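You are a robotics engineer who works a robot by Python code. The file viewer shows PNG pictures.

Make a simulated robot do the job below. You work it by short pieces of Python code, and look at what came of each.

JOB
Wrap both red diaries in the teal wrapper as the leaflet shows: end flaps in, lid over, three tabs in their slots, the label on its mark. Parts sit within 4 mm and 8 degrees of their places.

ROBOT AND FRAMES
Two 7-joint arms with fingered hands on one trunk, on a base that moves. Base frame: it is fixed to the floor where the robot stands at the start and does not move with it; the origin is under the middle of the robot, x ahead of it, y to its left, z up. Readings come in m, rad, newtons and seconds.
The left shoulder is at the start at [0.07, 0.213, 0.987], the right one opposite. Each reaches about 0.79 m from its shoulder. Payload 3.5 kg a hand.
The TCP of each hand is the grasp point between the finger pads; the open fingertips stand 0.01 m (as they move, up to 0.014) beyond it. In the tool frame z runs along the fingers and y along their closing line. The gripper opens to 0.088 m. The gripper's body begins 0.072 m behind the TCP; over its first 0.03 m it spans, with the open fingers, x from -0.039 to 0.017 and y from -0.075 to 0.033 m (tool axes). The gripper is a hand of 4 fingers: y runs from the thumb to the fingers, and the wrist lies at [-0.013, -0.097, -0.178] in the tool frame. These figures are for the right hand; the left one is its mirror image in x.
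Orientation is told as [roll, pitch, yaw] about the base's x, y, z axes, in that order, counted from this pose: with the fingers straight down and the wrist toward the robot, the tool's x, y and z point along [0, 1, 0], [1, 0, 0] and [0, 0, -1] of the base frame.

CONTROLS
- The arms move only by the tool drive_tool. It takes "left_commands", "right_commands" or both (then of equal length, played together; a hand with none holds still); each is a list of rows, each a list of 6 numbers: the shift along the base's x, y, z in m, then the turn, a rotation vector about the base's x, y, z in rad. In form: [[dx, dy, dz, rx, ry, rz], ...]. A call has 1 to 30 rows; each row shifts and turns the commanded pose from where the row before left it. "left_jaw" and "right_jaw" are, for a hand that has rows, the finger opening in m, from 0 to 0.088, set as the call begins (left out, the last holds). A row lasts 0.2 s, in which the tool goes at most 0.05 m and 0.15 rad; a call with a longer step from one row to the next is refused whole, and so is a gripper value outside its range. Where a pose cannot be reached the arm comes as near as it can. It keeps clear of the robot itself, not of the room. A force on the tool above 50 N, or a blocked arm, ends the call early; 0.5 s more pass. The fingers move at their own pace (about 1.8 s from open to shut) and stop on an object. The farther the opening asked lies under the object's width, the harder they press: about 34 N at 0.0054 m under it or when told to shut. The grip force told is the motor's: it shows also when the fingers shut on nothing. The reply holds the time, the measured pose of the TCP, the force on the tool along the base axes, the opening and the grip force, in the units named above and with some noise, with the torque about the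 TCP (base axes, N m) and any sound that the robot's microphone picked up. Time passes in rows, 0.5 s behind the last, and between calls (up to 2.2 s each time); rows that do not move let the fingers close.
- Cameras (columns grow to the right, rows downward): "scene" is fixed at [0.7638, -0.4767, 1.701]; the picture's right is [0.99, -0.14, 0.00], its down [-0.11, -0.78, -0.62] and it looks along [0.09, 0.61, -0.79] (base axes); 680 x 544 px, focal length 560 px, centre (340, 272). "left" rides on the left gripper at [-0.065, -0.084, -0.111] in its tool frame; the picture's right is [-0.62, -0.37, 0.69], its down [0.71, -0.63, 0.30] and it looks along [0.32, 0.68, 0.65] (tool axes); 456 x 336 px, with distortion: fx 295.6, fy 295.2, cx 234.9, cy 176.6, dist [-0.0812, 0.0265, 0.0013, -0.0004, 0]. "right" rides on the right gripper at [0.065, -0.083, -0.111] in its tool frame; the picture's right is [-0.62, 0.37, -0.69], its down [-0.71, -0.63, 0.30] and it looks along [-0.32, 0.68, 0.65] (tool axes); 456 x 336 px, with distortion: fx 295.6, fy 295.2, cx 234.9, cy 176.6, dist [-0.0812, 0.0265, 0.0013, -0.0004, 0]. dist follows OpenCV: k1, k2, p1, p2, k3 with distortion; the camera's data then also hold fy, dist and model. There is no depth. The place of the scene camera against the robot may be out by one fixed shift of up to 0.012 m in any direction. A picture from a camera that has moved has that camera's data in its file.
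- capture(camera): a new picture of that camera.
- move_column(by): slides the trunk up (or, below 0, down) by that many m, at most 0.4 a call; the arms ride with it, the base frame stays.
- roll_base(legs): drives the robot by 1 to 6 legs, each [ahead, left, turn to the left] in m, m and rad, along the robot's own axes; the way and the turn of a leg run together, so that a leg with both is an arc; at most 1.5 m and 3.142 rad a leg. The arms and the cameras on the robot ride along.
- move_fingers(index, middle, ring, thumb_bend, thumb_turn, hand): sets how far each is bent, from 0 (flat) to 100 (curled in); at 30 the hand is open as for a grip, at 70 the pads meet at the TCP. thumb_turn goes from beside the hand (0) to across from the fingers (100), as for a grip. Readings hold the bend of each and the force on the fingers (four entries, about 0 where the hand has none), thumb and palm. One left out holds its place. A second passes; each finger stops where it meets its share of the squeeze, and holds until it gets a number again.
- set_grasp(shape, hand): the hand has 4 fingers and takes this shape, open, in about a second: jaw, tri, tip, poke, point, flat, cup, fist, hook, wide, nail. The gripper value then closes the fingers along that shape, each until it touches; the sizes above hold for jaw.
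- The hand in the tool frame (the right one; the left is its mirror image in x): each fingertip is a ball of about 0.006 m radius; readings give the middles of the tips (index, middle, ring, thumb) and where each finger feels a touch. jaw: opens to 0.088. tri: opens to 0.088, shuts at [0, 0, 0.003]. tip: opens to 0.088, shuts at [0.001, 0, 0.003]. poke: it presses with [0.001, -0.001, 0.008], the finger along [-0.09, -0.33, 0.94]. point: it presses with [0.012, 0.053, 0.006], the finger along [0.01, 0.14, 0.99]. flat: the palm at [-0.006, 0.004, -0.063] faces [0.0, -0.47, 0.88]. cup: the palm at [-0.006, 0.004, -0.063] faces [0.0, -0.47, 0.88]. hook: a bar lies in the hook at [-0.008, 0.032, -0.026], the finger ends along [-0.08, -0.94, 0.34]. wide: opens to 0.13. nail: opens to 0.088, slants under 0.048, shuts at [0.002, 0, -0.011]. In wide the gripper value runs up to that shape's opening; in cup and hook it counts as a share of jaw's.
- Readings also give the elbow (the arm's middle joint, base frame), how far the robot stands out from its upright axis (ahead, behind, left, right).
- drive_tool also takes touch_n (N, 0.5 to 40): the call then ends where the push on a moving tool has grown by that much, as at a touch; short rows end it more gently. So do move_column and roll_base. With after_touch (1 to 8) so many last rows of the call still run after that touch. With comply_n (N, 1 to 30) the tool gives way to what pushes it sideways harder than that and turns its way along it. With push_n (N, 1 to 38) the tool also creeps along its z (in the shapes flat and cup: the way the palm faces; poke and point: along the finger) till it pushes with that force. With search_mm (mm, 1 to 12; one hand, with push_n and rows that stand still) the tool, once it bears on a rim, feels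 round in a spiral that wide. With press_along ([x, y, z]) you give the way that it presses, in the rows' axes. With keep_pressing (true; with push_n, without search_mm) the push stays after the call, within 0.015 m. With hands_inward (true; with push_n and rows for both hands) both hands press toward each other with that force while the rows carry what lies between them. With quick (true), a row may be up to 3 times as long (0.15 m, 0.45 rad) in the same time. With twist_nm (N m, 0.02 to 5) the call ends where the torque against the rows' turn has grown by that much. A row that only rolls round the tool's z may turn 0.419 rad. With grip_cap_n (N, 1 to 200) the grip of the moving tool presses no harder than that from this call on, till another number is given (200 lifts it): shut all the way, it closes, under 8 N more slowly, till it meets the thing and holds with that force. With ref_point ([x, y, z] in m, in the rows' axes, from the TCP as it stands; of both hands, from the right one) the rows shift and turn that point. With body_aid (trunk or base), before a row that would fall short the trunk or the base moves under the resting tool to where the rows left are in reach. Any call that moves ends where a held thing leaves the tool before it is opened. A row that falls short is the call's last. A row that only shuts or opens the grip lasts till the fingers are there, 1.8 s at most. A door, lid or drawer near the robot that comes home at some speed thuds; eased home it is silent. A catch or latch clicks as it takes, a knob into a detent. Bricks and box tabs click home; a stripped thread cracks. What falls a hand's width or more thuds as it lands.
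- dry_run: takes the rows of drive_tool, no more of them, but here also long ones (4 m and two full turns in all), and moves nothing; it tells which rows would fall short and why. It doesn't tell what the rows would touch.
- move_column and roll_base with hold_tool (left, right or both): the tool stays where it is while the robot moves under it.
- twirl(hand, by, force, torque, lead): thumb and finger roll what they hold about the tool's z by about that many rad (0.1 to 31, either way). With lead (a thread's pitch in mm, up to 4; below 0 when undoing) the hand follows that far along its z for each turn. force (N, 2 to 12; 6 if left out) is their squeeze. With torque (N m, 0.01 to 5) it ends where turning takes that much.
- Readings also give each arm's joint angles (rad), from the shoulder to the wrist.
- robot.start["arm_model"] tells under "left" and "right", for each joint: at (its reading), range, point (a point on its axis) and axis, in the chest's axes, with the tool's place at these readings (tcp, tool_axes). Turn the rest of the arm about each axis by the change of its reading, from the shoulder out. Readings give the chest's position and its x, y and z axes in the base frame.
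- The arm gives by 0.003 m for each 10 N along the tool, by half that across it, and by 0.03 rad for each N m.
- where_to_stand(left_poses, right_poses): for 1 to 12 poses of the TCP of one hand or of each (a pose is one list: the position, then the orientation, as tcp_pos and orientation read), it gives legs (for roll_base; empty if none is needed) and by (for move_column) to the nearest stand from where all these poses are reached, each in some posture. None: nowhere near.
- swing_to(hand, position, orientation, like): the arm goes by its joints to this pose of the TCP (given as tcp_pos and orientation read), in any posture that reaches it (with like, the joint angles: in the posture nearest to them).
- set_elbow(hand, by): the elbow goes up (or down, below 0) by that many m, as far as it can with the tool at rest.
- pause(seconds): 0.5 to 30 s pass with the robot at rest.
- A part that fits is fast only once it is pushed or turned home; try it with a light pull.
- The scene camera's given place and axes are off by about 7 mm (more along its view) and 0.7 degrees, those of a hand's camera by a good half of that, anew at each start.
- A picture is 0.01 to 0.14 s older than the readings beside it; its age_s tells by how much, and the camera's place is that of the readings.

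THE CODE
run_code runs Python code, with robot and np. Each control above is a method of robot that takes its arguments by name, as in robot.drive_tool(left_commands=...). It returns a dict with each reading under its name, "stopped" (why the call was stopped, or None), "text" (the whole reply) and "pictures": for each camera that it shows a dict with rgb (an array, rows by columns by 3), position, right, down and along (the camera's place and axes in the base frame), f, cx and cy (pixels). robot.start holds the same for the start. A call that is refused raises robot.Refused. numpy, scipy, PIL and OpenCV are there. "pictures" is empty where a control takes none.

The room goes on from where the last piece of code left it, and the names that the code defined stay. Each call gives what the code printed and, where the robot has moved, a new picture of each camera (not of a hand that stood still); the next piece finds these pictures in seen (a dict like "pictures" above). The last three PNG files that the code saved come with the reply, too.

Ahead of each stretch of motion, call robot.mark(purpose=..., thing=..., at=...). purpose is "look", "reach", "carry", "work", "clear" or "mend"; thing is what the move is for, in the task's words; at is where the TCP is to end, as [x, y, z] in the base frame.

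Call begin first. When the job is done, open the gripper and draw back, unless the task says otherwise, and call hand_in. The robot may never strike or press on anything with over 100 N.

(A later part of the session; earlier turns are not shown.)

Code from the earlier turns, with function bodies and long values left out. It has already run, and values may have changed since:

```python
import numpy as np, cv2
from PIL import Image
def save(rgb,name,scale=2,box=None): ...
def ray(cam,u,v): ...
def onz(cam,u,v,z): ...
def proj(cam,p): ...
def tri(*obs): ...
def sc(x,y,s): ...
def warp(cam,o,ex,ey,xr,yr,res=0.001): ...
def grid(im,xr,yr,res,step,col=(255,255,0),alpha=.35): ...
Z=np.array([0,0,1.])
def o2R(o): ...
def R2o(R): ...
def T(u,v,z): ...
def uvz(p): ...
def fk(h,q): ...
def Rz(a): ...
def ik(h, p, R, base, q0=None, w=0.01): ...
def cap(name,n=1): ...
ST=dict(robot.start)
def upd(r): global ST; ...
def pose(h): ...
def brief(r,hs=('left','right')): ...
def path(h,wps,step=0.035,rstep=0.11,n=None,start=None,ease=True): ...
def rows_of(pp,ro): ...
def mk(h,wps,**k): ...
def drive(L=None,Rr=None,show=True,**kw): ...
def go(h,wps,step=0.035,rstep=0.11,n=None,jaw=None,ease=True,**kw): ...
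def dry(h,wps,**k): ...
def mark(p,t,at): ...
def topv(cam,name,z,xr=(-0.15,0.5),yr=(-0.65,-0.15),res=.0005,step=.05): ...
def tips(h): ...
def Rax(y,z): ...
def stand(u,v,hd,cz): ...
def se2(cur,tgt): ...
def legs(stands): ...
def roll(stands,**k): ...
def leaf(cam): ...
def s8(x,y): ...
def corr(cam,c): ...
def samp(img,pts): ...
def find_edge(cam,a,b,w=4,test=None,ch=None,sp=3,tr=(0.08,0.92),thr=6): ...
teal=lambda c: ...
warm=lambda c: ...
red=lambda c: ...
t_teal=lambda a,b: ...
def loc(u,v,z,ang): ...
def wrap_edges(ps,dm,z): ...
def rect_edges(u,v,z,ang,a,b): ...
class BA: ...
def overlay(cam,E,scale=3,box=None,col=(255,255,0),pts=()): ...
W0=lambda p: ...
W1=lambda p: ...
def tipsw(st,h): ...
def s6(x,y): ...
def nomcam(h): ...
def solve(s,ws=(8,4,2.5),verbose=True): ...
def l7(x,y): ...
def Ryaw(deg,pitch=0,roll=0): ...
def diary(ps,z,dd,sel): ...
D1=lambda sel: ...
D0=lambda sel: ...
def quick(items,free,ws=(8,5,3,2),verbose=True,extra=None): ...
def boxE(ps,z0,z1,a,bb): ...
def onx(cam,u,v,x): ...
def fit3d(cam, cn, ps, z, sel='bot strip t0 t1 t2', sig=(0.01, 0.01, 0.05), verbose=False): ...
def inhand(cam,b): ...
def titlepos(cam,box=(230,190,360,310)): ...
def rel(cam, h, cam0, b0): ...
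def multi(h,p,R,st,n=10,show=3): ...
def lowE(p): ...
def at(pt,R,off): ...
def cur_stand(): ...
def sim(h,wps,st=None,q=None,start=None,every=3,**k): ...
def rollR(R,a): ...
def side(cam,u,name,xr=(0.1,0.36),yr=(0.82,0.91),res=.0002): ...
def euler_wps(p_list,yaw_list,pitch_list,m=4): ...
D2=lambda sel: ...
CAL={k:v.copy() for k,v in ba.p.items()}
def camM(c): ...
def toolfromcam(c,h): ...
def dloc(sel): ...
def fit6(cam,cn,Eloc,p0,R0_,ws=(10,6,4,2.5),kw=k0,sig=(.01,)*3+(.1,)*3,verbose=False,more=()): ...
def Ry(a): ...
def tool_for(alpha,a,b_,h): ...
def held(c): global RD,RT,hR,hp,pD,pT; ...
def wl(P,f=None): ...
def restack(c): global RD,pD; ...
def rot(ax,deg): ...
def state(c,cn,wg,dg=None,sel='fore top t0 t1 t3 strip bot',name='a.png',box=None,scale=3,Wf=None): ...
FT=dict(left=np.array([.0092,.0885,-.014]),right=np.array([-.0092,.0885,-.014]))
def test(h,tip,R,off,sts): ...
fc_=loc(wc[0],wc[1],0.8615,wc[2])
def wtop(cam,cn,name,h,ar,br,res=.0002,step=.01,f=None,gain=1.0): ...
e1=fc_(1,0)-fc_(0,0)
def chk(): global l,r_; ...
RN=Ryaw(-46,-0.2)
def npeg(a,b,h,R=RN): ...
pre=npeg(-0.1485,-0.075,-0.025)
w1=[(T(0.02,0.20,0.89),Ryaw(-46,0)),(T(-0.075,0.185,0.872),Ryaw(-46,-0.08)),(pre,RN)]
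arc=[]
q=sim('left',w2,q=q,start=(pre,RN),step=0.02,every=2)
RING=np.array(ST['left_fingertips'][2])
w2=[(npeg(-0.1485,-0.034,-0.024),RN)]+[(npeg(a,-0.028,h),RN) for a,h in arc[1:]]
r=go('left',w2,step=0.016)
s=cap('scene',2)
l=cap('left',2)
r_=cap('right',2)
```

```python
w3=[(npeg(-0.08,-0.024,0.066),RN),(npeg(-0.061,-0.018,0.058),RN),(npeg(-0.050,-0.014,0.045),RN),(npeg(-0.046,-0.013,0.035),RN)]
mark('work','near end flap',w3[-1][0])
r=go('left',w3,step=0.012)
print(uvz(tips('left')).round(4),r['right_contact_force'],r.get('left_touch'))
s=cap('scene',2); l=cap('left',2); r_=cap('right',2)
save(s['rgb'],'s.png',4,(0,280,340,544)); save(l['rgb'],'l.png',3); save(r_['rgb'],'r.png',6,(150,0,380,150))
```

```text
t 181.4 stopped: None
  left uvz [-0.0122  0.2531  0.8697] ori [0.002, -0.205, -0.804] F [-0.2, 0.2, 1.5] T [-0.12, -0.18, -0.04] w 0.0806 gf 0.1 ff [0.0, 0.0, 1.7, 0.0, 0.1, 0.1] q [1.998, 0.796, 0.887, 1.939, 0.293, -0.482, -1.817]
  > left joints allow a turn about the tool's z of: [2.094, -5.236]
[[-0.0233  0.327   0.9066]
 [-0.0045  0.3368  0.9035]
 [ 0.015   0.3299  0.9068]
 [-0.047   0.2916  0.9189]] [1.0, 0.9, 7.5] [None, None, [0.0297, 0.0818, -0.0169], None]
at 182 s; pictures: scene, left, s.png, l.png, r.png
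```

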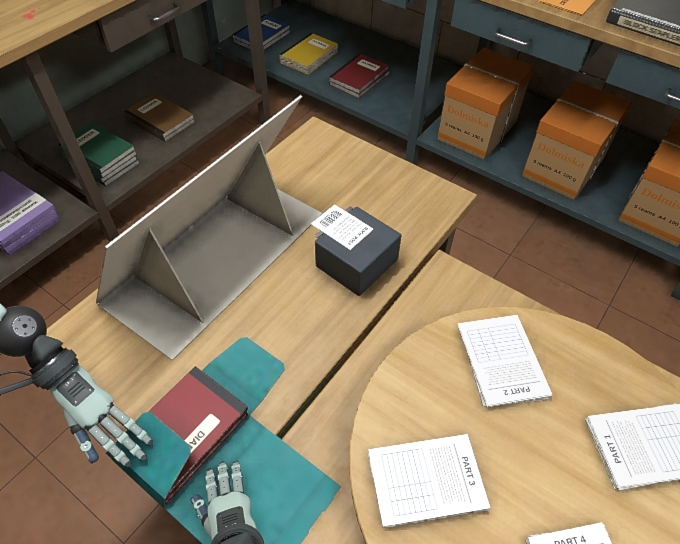

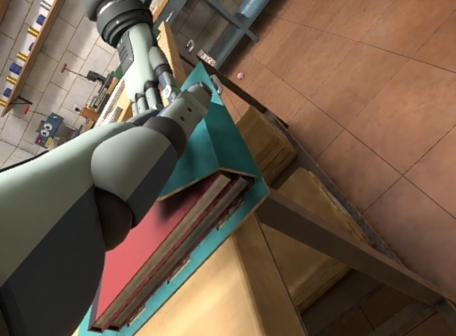

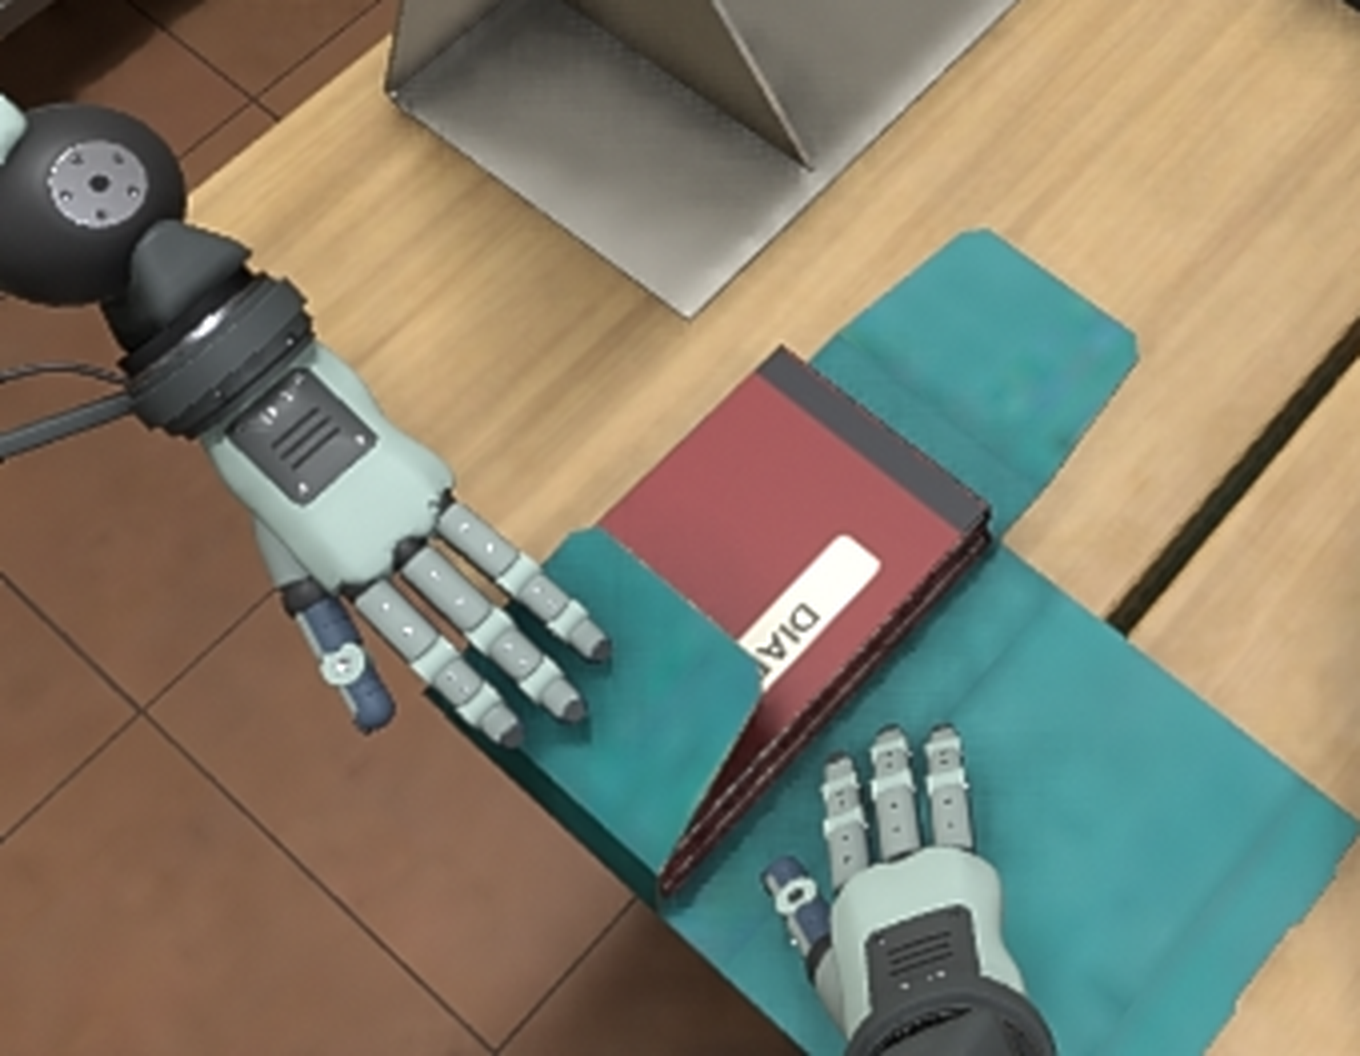

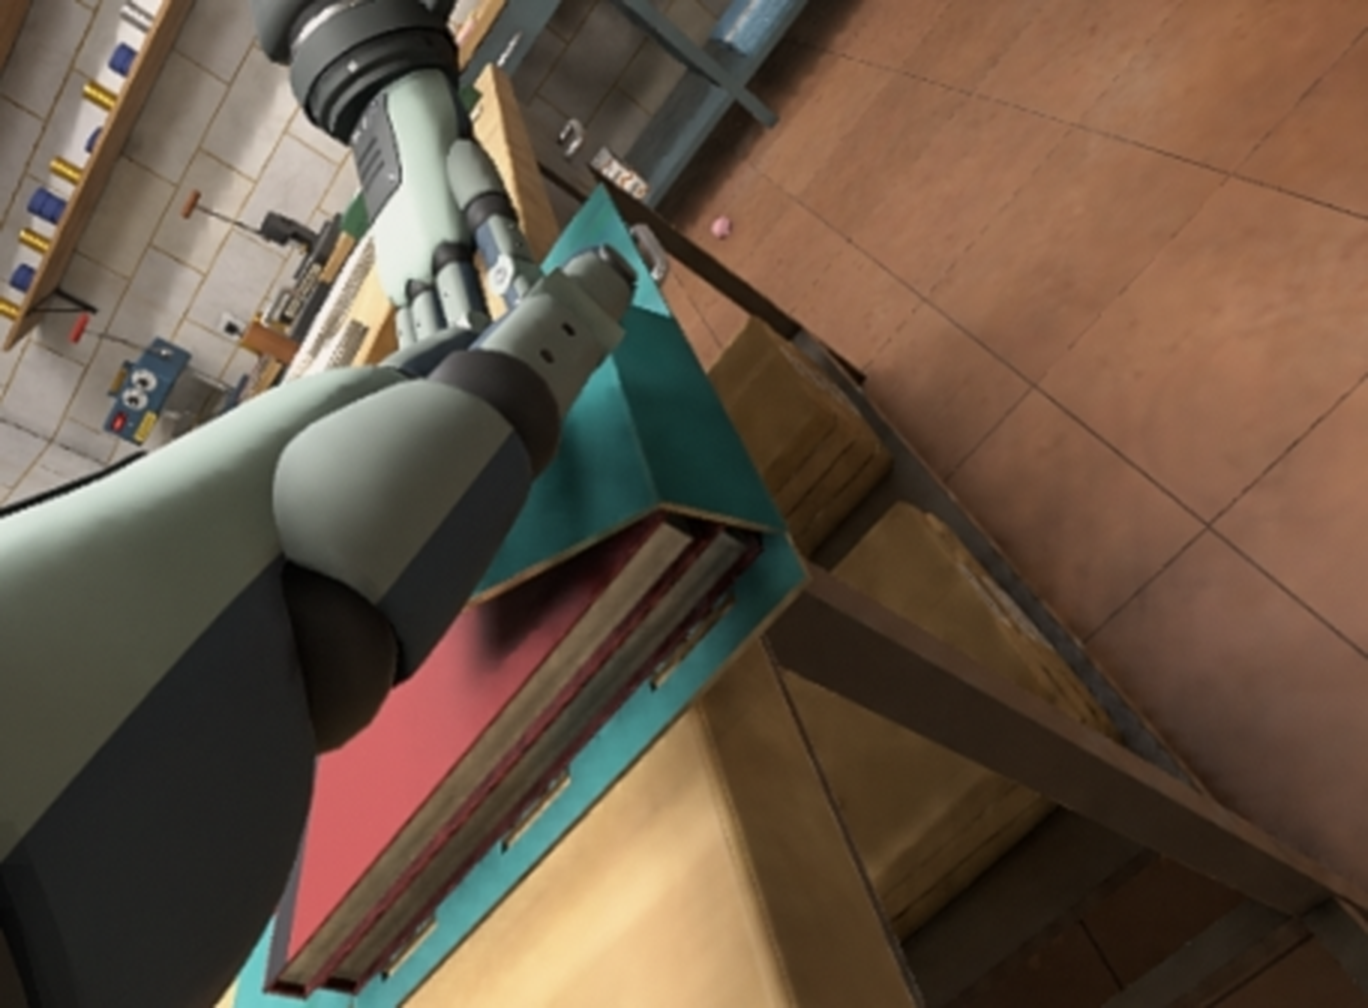

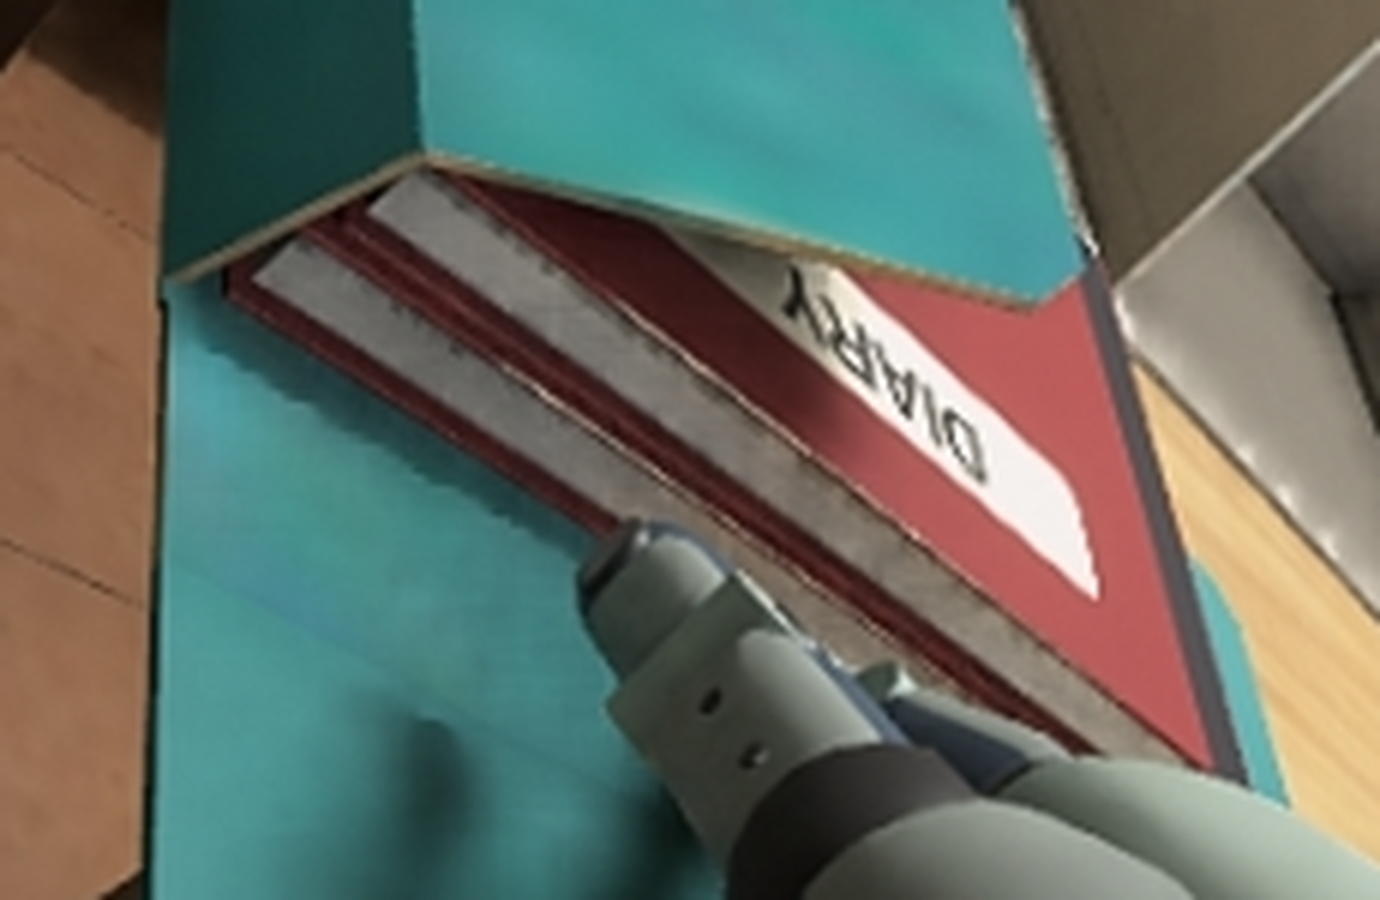

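```python
def side(cam,cn,name,bv,ar,hr,res=.00015,step=.01,f=None,gain=.6):
    f=f or fc_
    c=corr(cam,CAL[cn]);o=f(0,bv,0);e1=f(1,0)-f(0,0)
    im=warp(c,o,e1,Z,ar,hr,res)
    im=np.clip(255*(np.asarray(im)/255.)**gain,0,255).astype(np.uint8)
    a=grid(im,ar,hr,res,step,alpha=.15)
    if name: Image.fromarray(a).save(name)
    return a
A=side(l,'L',None,-0.0585,(-.10,.10),(-.01,.06))
B=side(r_,'R',None,0.057,(-.10,.10),(-.01,.06))
Image.fromarray(np.vstack([A,B])).save('a.png')
b=state(s,'S',[0.0576,0.3423,-0.0228],np.array([0.005,-0.001,0.]),sel='top bot t1 t3 strip',box=(40,320,360,544),scale=4,name='b.png')
```

```text
[(68, 0.17), (90, 0.39)]
w1 [ 0.0568  0.3427 -0.0123] +- [0.0006 0.0007 0.0037]
d [ 0.0225 -0.0019 -0.0096] +- [0.0006 0.0006 0.008 ]
h [0.0236] +- [0.0005]
zw [0.8614] +- [0.0013]
at 182 s; pictures: a.png, b.png
```

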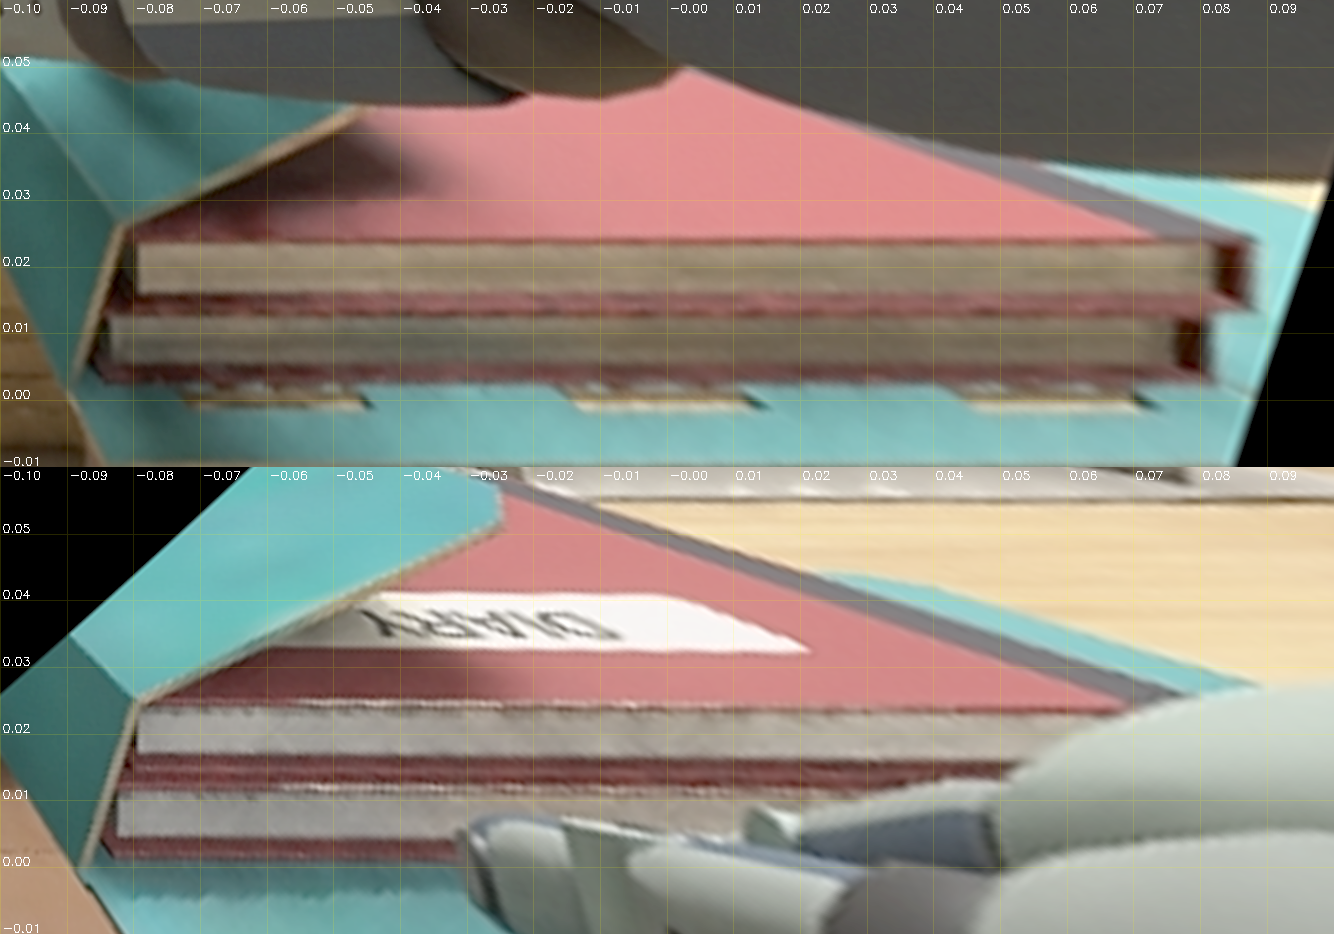

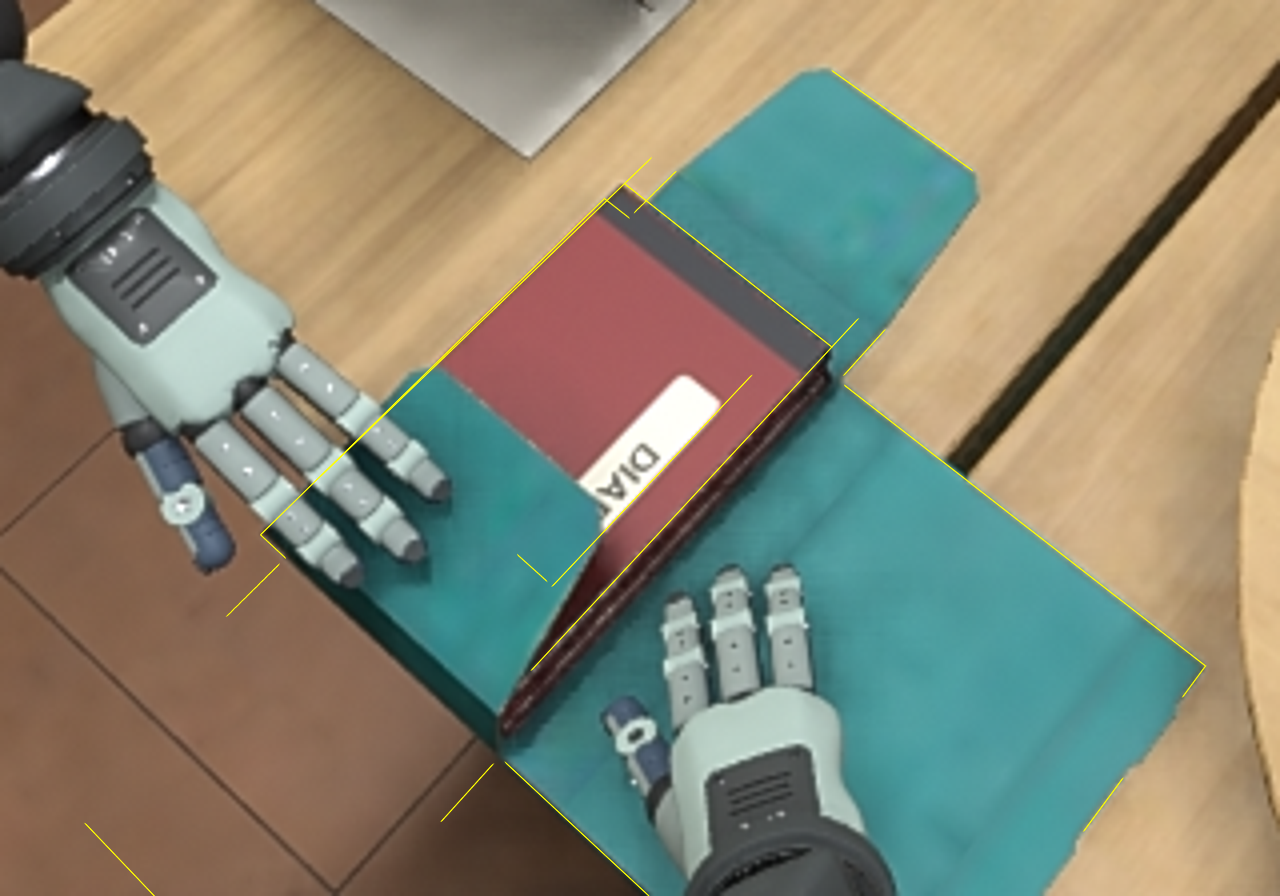

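```python
d=-0.005*e1+np.array([0,0,-0.0125])
mark('work','near end flap',pose('left')[0]+d)
r=drive([list(np.r_[d*k,0,0,0]) for k in (.3,.3,.25,.15)])
print(uvz(tips('left')).round(4),r['right_contact_force'],r.get('left_touch'))
def sides():
    global l,r_
    l=cap('left',3); r_=cap('right',3)
    A=side(l,'L',None,-0.0585,(-.10,.10),(-.01,.06))
    B=side(r_,'R',None,0.057,(-.10,.10),(-.01,.06))
    Image.fromarray(np.vstack([A,B])).save('a.png')
sides()
```

```text
t 182.8 stopped: None
  left uvz [-0.0166  0.2538  0.8561] ori [-0.001, -0.206, -0.798] F [1.1, 1.5, 2.2] T [-0.15, -0.19, 0.13] w 0.0806 gf 0.2 ff [0.0, 0.7, 2.0, 0.0, 0.0, 0.1] q [1.974, 0.798, 0.871, 1.95, 0.278, -0.454, -1.831]
  > left joints allow a turn about the tool's z of: [1.92, -5.236]
[[-0.0271  0.3277  0.8931]
 [-0.0089  0.3391  0.8921]
 [ 0.0091  0.3299  0.892 ]
 [-0.0511  0.2925  0.9055]] [0.0, -0.9, 8.3] [None, [0.01, 0.0902, -0.0126], [0.0285, 0.0809, -0.0157], None]
at 183 s; pictures: scene, left, a.png
```

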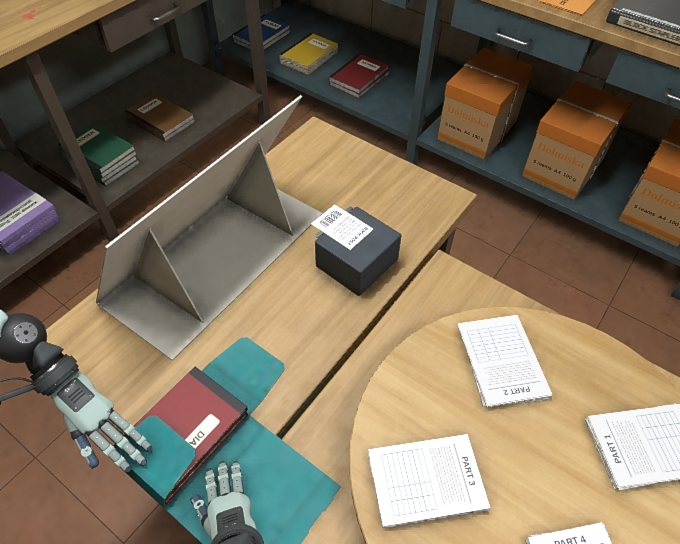

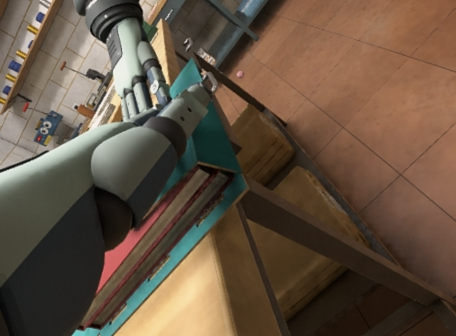

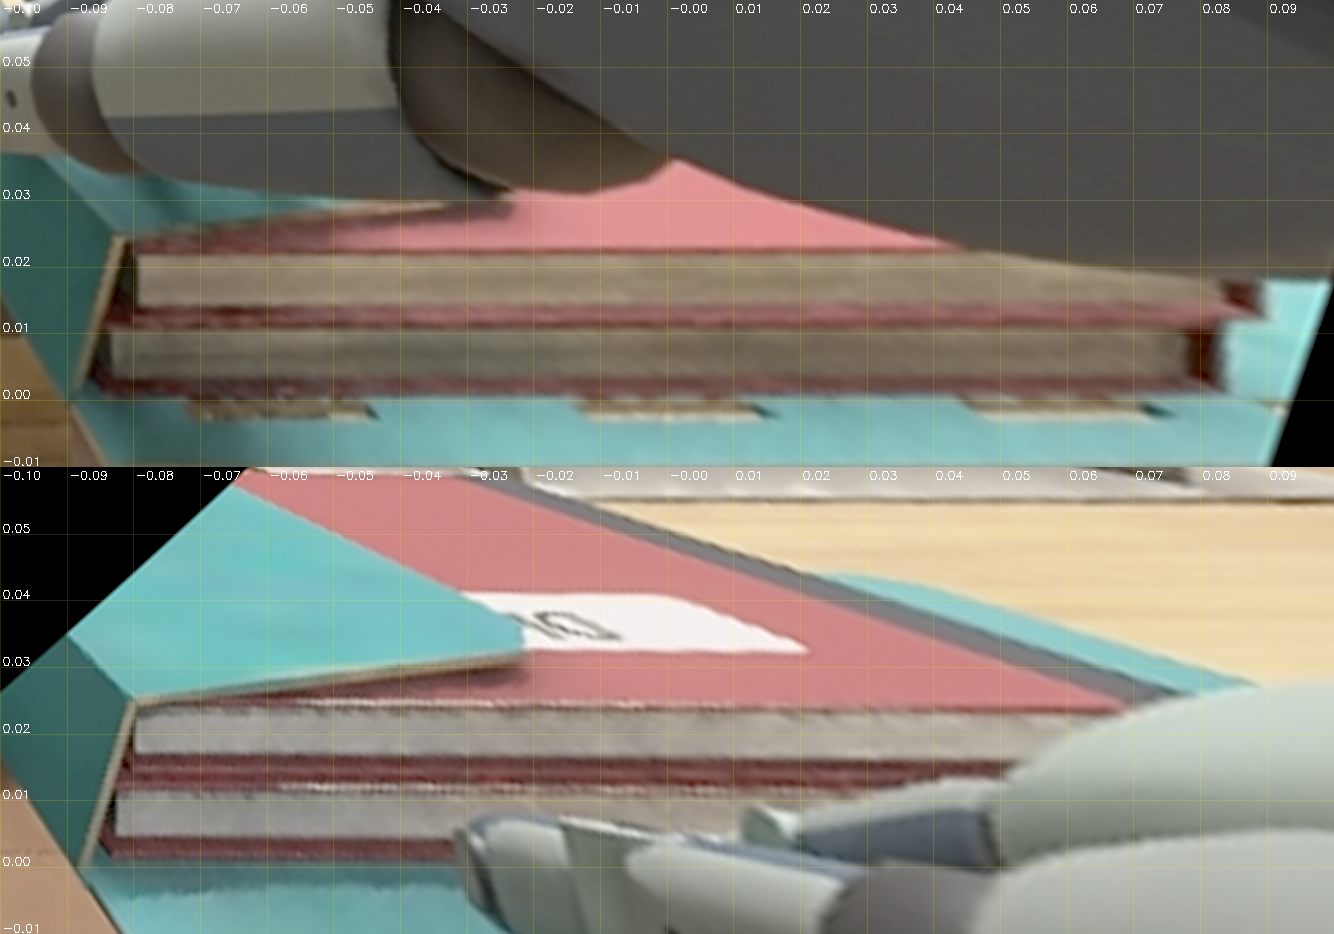

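```python
mark('work','near end flap',pose('left')[0]-0.008*e1+[0,0,-.003])
rows=[[0,0,-.003,0,0,0]]+[list(np.r_[-0.002*e1,0,0,0])]*4
r=drive(rows)
print(uvz(tips('left')).round(4),r['right_contact_force'],r.get('left_touch'))
sides()
```

```text
t 184.3 stopped: None
  left uvz [-0.0223  0.2532  0.8565] ori [0.002, -0.219, -0.794] F [2.2, 1.2, 6.9] T [-0.34, -0.44, 0.17] w 0.0806 gf 0.1 ff [0.0, 3.5, 3.8, 0.1, 0.0, 0.0] q [1.974, 0.819, 0.864, 1.979, 0.267, -0.433, -1.836]
  > left joints allow a turn about the tool's z of: [1.92, -5.236]
[[-0.0325  0.3267  0.8945]
 [-0.0143  0.3368  0.8933]
 [ 0.005   0.3287  0.8933]
 [-0.0567  0.2914  0.9063]] [0.5, -0.6, 7.1] [None, [0.01, 0.0882, -0.0137], [0.0261, 0.0804, -0.0139], None]
at 185 s; pictures: scene, left, a.png
```

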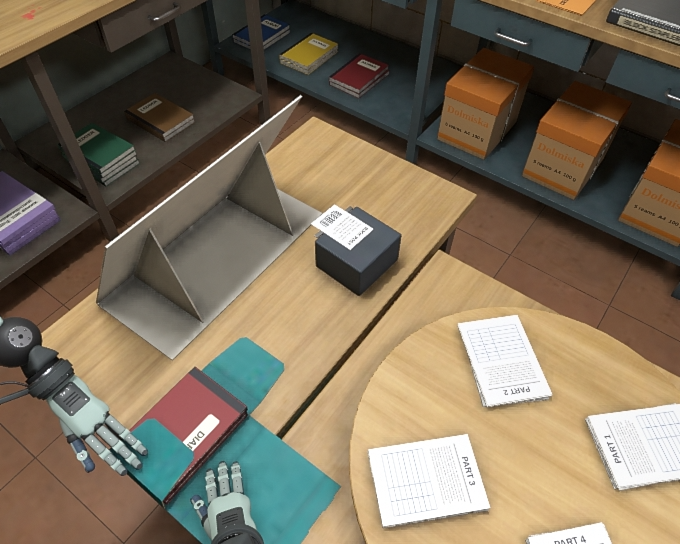

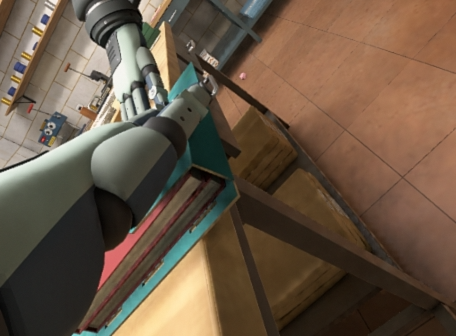

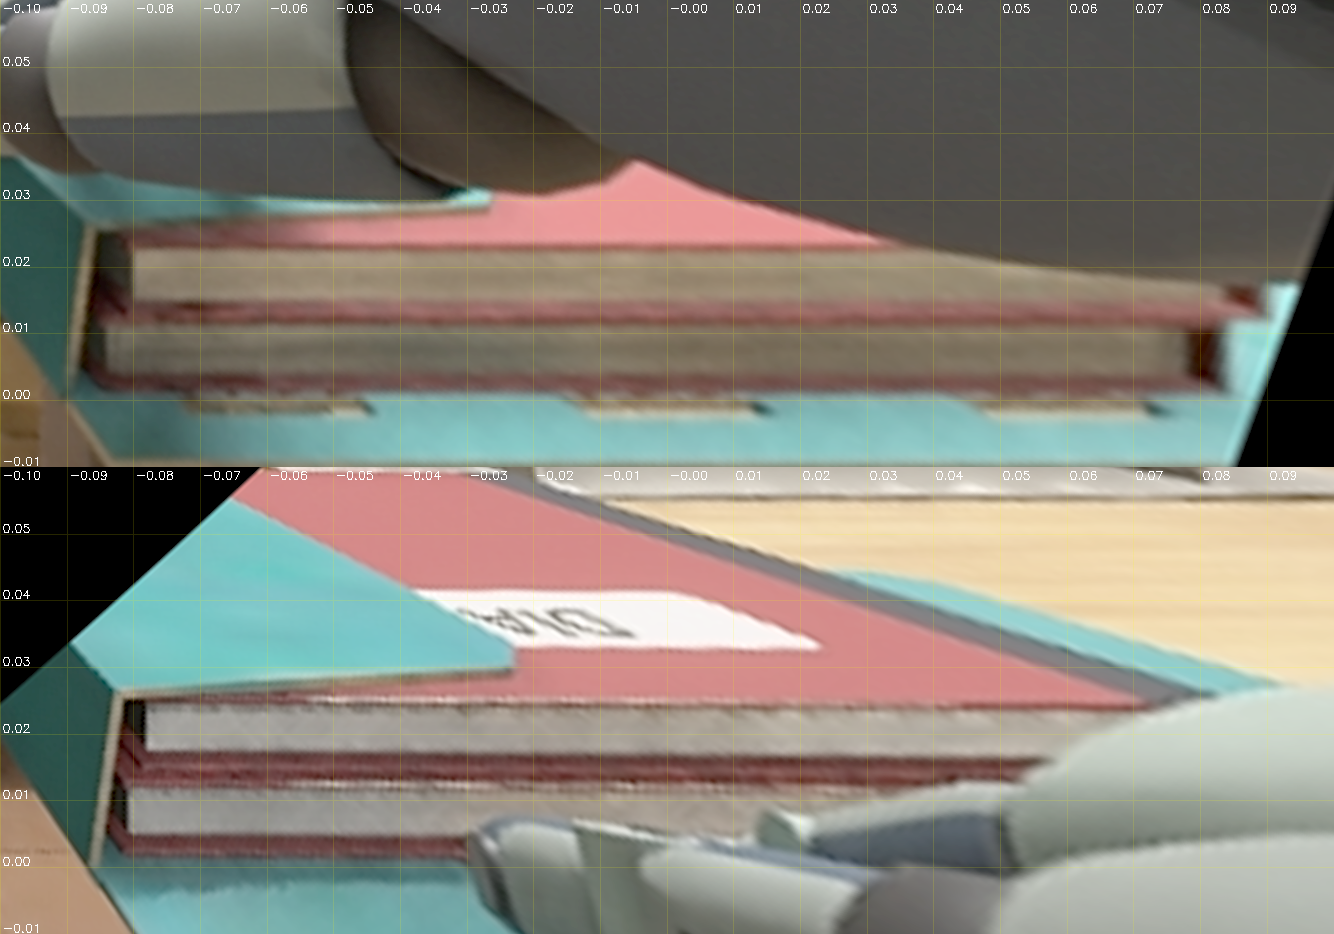

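```python
IDX=np.array([0.0096,0.0797,-0.0203])
print(ST['right_fingertips'],ST['right_bend'],ST['trunk travel left (down, up)'],ST['chest position'])
def tq(h,tip,R,off,sts,q0=None):
    q0=np.array(ST[h+'_joint angles']) if q0 is None else q0
    for s_ in sts:
        q,e,er,pts=ik(h,at(tip,R,off),R,stand(*s_),q0)
        print('    ',s_,q.round(2),'e%.3f/%.2f'%(e,er),'j6',uvz(pts[5]).round(2),'elb',uvz(pts[3]).round(2))
sts=[(-0.4456,0.3338,45,1.085),(-0.40,0.3338,45,1.085),(-0.36,0.3338,45,1.085),(-0.36,0.3338,45,1.02),(-0.33,0.3338,45,1.05)]
for yaw in (135,120,105):
    print('peg start',yaw);tq('right',fc_(0.155,0.032,0.012),Ryaw(yaw),IDX,sts)
print('left hold');tq('left',fc_(-0.052,-0.013,0.032),RN,RING,sts)
print('lid');tq('right',fc_(-0.07,0.215,-0.02),Ryaw(120),FT['right'],sts)
```

```text
[[0.0099, 0.0829, -0.0231], [-0.0082, 0.0888, -0.017], [-0.0267, 0.0821, -0.0213], [0.0342, 0.0478, -0.0382]] [0.0, 0.0, 0.0, 32.0, 0.0] [-0.649, 0.191] [0.2248, -0.4619, 1.0871]
peg start 135
     (-0.4456, 0.3338, 45, 1.085) [ 1.56  0.07  0.65  0.2   0.   -1.32 -1.65] e0.004/0.09 j6 [0.21 0.55 1.03] elb [-0.08  0.55  1.06]
     (-0.4, 0.3338, 45, 1.085) [ 1.78  0.24  0.68  0.75  0.15 -1.12 -1.76] e0.000/0.00 j6 [0.23 0.55 1.03] elb [-0.04  0.6   1.12]
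     (-0.36, 0.3338, 45, 1.085) [ 1.89  0.38  0.74  1.11  0.28 -0.92 -1.84] e0.000/0.00 j6 [0.23 0.55 1.03] elb [-0.02  0.64  1.15]
     (-0.36, 0.3338, 45, 1.02) [ 2.02  0.38  0.74  1.13  0.31 -1.01 -1.79] e0.000/0.00 j6 [0.23 0.55 1.03] elb [-0.03  0.64  1.12]
     (-0.33, 0.3338, 45, 1.05) [ 2.02  0.48  0.78  1.33  0.37 -0.85 -1.84] e0.000/0.00 j6 [0.23 0.55 1.03] elb [-0.01  0.66  1.15]
peg start 120
     (-0.4456, 0.3338, 45, 1.085) [ 1.77  0.25  0.73  0.76  0.22 -0.95 -1.61] e0.000/0.00 j6 [0.19 0.55 1.03] elb [-0.09  0.6   1.12]
     (-0.4, 0.3338, 45, 1.085) [ 1.88  0.42  0.82  1.15  0.35 -0.73 -1.68] e0.000/0.00 j6 [0.19 0.55 1.03] elb [-0.06  0.65  1.15]
     (-0.36, 0.3338, 45, 1.085) [ 1.94  0.54  0.86  1.41  0.41 -0.58 -1.69] e0.000/0.00 j6 [0.19 0.55 1.03] elb [-0.04  0.68  1.16]
     (-0.36, 0.3338, 45, 1.02) [ 2.07  0.54  0.87  1.42  0.48 -0.68 -1.65] e0.000/0.00 j6 [0.19 0.55 1.03] elb [-0.05  0.68  1.13]
     (-0.33, 0.3338, 45, 1.05) [ 2.05  0.63  0.89  1.59  0.48 -0.54 -1.65] e0.000/0.00 j6 [0.19 0.55 1.03] elb [-0.03  0.7   1.15]
peg start 105
     (-0.4456, 0.3338, 45, 1.085) [ 1.86  0.41  0.88  1.14  0.41 -0.55 -1.5 ] e0.000/0.00 j6 [0.14 0.54 1.03] elb [-0.1   0.64  1.15]
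     (-0.4, 0.3338, 45, 1.085) [ 1.92  0.54  0.92  1.43  0.45 -0.39 -1.49] e0.000/0.00 j6 [0.14 0.54 1.03] elb [-0.08  0.68  1.16]
     (-0.36, 0.3338, 45, 1.085) [ 1.96  0.64  0.92  1.65  0.47 -0.27 -1.46] e0.000/0.00 j6 [0.14 0.54 1.03] elb [-0.05  0.7   1.17]
     (-0.36, 0.3338, 45, 1.02) [ 2.11  0.65  0.95  1.66  0.56 -0.37 -1.4 ] e0.000/0.00 j6 [0.14 0.54 1.03] elb [-0.07  0.71  1.13]
     (-0.33, 0.3338, 45, 1.05) [ 2.08  0.71  0.94  1.81  0.54 -0.25 -1.4 ] e0.000/0.00 j6 [0.14 0.54 1.03] elb [-0.05  0.72  1.15]
left hold
     (-0.4456, 0.3338, 45, 1.085) [ 1.99  0.79  0.87  1.94  0.29 -0.47 -1.82] e0.000/0.00 j6 [-0.    0.12  1.02] elb [-0.17 -0.07  1.16]
     (-0.4, 0.3338, 45, 1.085) [ 2.03  0.88  0.85  2.13  0.31 -0.36 -1.81] e0.000/0.00 j6 [-0.    0.12  1.02] elb [-0.14 -0.09  1.16]
     (-0.36, 0.3338, 45, 1.085) [ 2.06  0.95  0.84  2.29  0.33 -0.27 -1.8 ] e0.000/0.00 j6 [-0.    0.12  1.02] elb [-0.12 -0.11  1.16]
     (-0.36, 0.3338, 45, 1.02) [ 2.24  0.99  0.92  2.32  0.42 -0.39 -1.64] e0.000/0.00 j6 [-0.    0.12  1.02] elb [-0.14 -0.11  1.12]
     (-0.33, 0.3338, 45, 1.05) [ 2.19  1.03  0.87  2.43  0.4  -0.27 -1.69] e0.000/0.00 j6 [-0.    0.12  1.02] elb [-0.11 -0.12  1.13]
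lid
     (-0.4456, 0.3338, 45, 1.085) [ 2.24  1.34  0.7   1.92  0.81 -0.49 -2.21] e0.000/0.00 j6 [-0.06  0.74  1.01] elb [-0.3   0.83  1.12]
     (-0.4, 0.3338, 45, 1.085) [ 2.18  1.54  0.88  2.08  1.   -0.41 -2.25] e0.000/0.00 j6 [-0.06  0.74  1.01] elb [-0.3   0.84  1.09]
     (-0.36, 0.3338, 45, 1.085) [ 2.09  1.69  1.03  2.21  1.11 -0.38 -2.27] e0.000/0.00 j6 [-0.06  0.74  1.01] elb [-0.29  0.84  1.07]
     (-0.36, 0.3338, 45, 1.02) [ 2.24  1.68  1.18  2.24  1.3  -0.52 -2.15] e0.000/0.00 j6 [-0.06  0.74  1.01] elb [-0.29  0.84  1.01]
     (-0.33, 0.3338, 45, 1.05) [ 2.1   1.8   1.23  2.33  1.27 -0.46 -2.2 ] e0.000/0.00 j6 [-0.06  0.74  1.01] elb [-0.29  0.84  1.02]
at 185 s; pictures: none, as the robot has not moved
```

```python
RF=Ryaw(121)
def fpeg(a,b,h,R=RF): return at(fc_(a,b,h),R,IDX)
w4=[(fpeg(-0.005,0.088,0.03,Ryaw(103)),Ryaw(103)),(fpeg(0.075,0.07,0.045,Ryaw(115)),Ryaw(115)),(fpeg(0.108,0.02,0.032),RF),(fpeg(0.103,0.0,0.018),RF)]
sim('right',w4,step=0.025);dry('right',w4,step=0.025)
mark('mend','red diaries',w4[-1][0])
r=go('right',w4,step=0.025)
def wl3(P,f=None):
    f=f or fc_;o=f(0,0,0);P=np.array(P)-o;return np.stack([P@(f(1,0)-f(0,0)),P@(f(0,1)-f(0,0)),P[...,2]],-1).round(4)
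print(wl3(tips('right')),wl3(tips('left')),r['left_contact_force'])
s=cap('scene',2); l=cap('left',3); r_=cap('right',2)
save(s['rgb'],'s.png',4,(0,280,340,544)); save(r_['rgb'],'r.png',3)
side(l,'L','a.png',-0.0585,(-.10,.10),(-.01,.04));
```

```text
0 [ 2.09  0.98  0.84  2.13  0.52 -0.   -1.44] 0.0000 0.000 tcp [0.001 0.492 0.847] j6 [-0.05  0.58  1.02] j5 [-0.07  0.62  1.08] elb [-0.2   0.78  1.16]
3 [ 2.14  0.92  0.86  1.97  0.56 -0.23 -1.51] 0.0000 0.000 tcp [0.031 0.502 0.876] j6 [-0.01  0.59  1.05] j5 [-0.04  0.62  1.11] elb [-0.2   0.77  1.18]
6 [ 2.03  0.68  0.88  1.53  0.5  -0.54 -1.67] 0.0000 0.000 tcp [0.107 0.492 0.886] j6 [0.08 0.59 1.06] j5 [0.04 0.61 1.12] elb [-0.15  0.71  1.18]
9 [ 1.91  0.44  0.89  1.19  0.44 -0.72 -1.72] 0.0000 0.000 tcp [0.154 0.448 0.875] j6 [0.14 0.54 1.05] j5 [0.09 0.56 1.1 ] elb [-0.11  0.65  1.16]
11 [ 1.87  0.4   0.91  1.2   0.43 -0.67 -1.69] 0.0000 0.000 tcp [0.15  0.423 0.859] j6 [0.14 0.52 1.04] j5 [0.09 0.54 1.09] elb [-0.1   0.64  1.15]
every row is in reach
right fingertips at the last pose, as now bent (base frame): [[0.655, -0.044, 0.876], [0.668, -0.028, 0.87], [0.688, -0.026, 0.874], [0.653, -0.086, 0.893]]
t 187.4 stopped: None
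  right uvz [0.1483 0.4243 0.8552] ori [0.003, 0.019, 2.115] F [1.6, -0.3, 2.3] T [0.12, 0.07, 0.0] w 0.0001 gf 0.1 ff [0.0, 1.2, 0.1, 0.1, 0.0, 0.0] q [1.888, 0.394, 0.871, 1.22, 0.405, -0.661, -1.672]
  > right joints allow a turn about the tool's z of: [2.443, -0.698]
[[ 0.1016 -0.0025  0.0153]
 [ 0.1205 -0.0026  0.0056]
 [ 0.1371  0.0064  0.0134]
 [ 0.0703  0.0262  0.0311]] [[-0.0915 -0.012   0.0323]
 [-0.0728 -0.0015  0.0303]
 [-0.0536 -0.0108  0.0313]
 [-0.1162 -0.0469  0.0442]] [1.1, 0.7, 6.9]
at 187 s; pictures: scene, right, s.png, r.png, a.png
```

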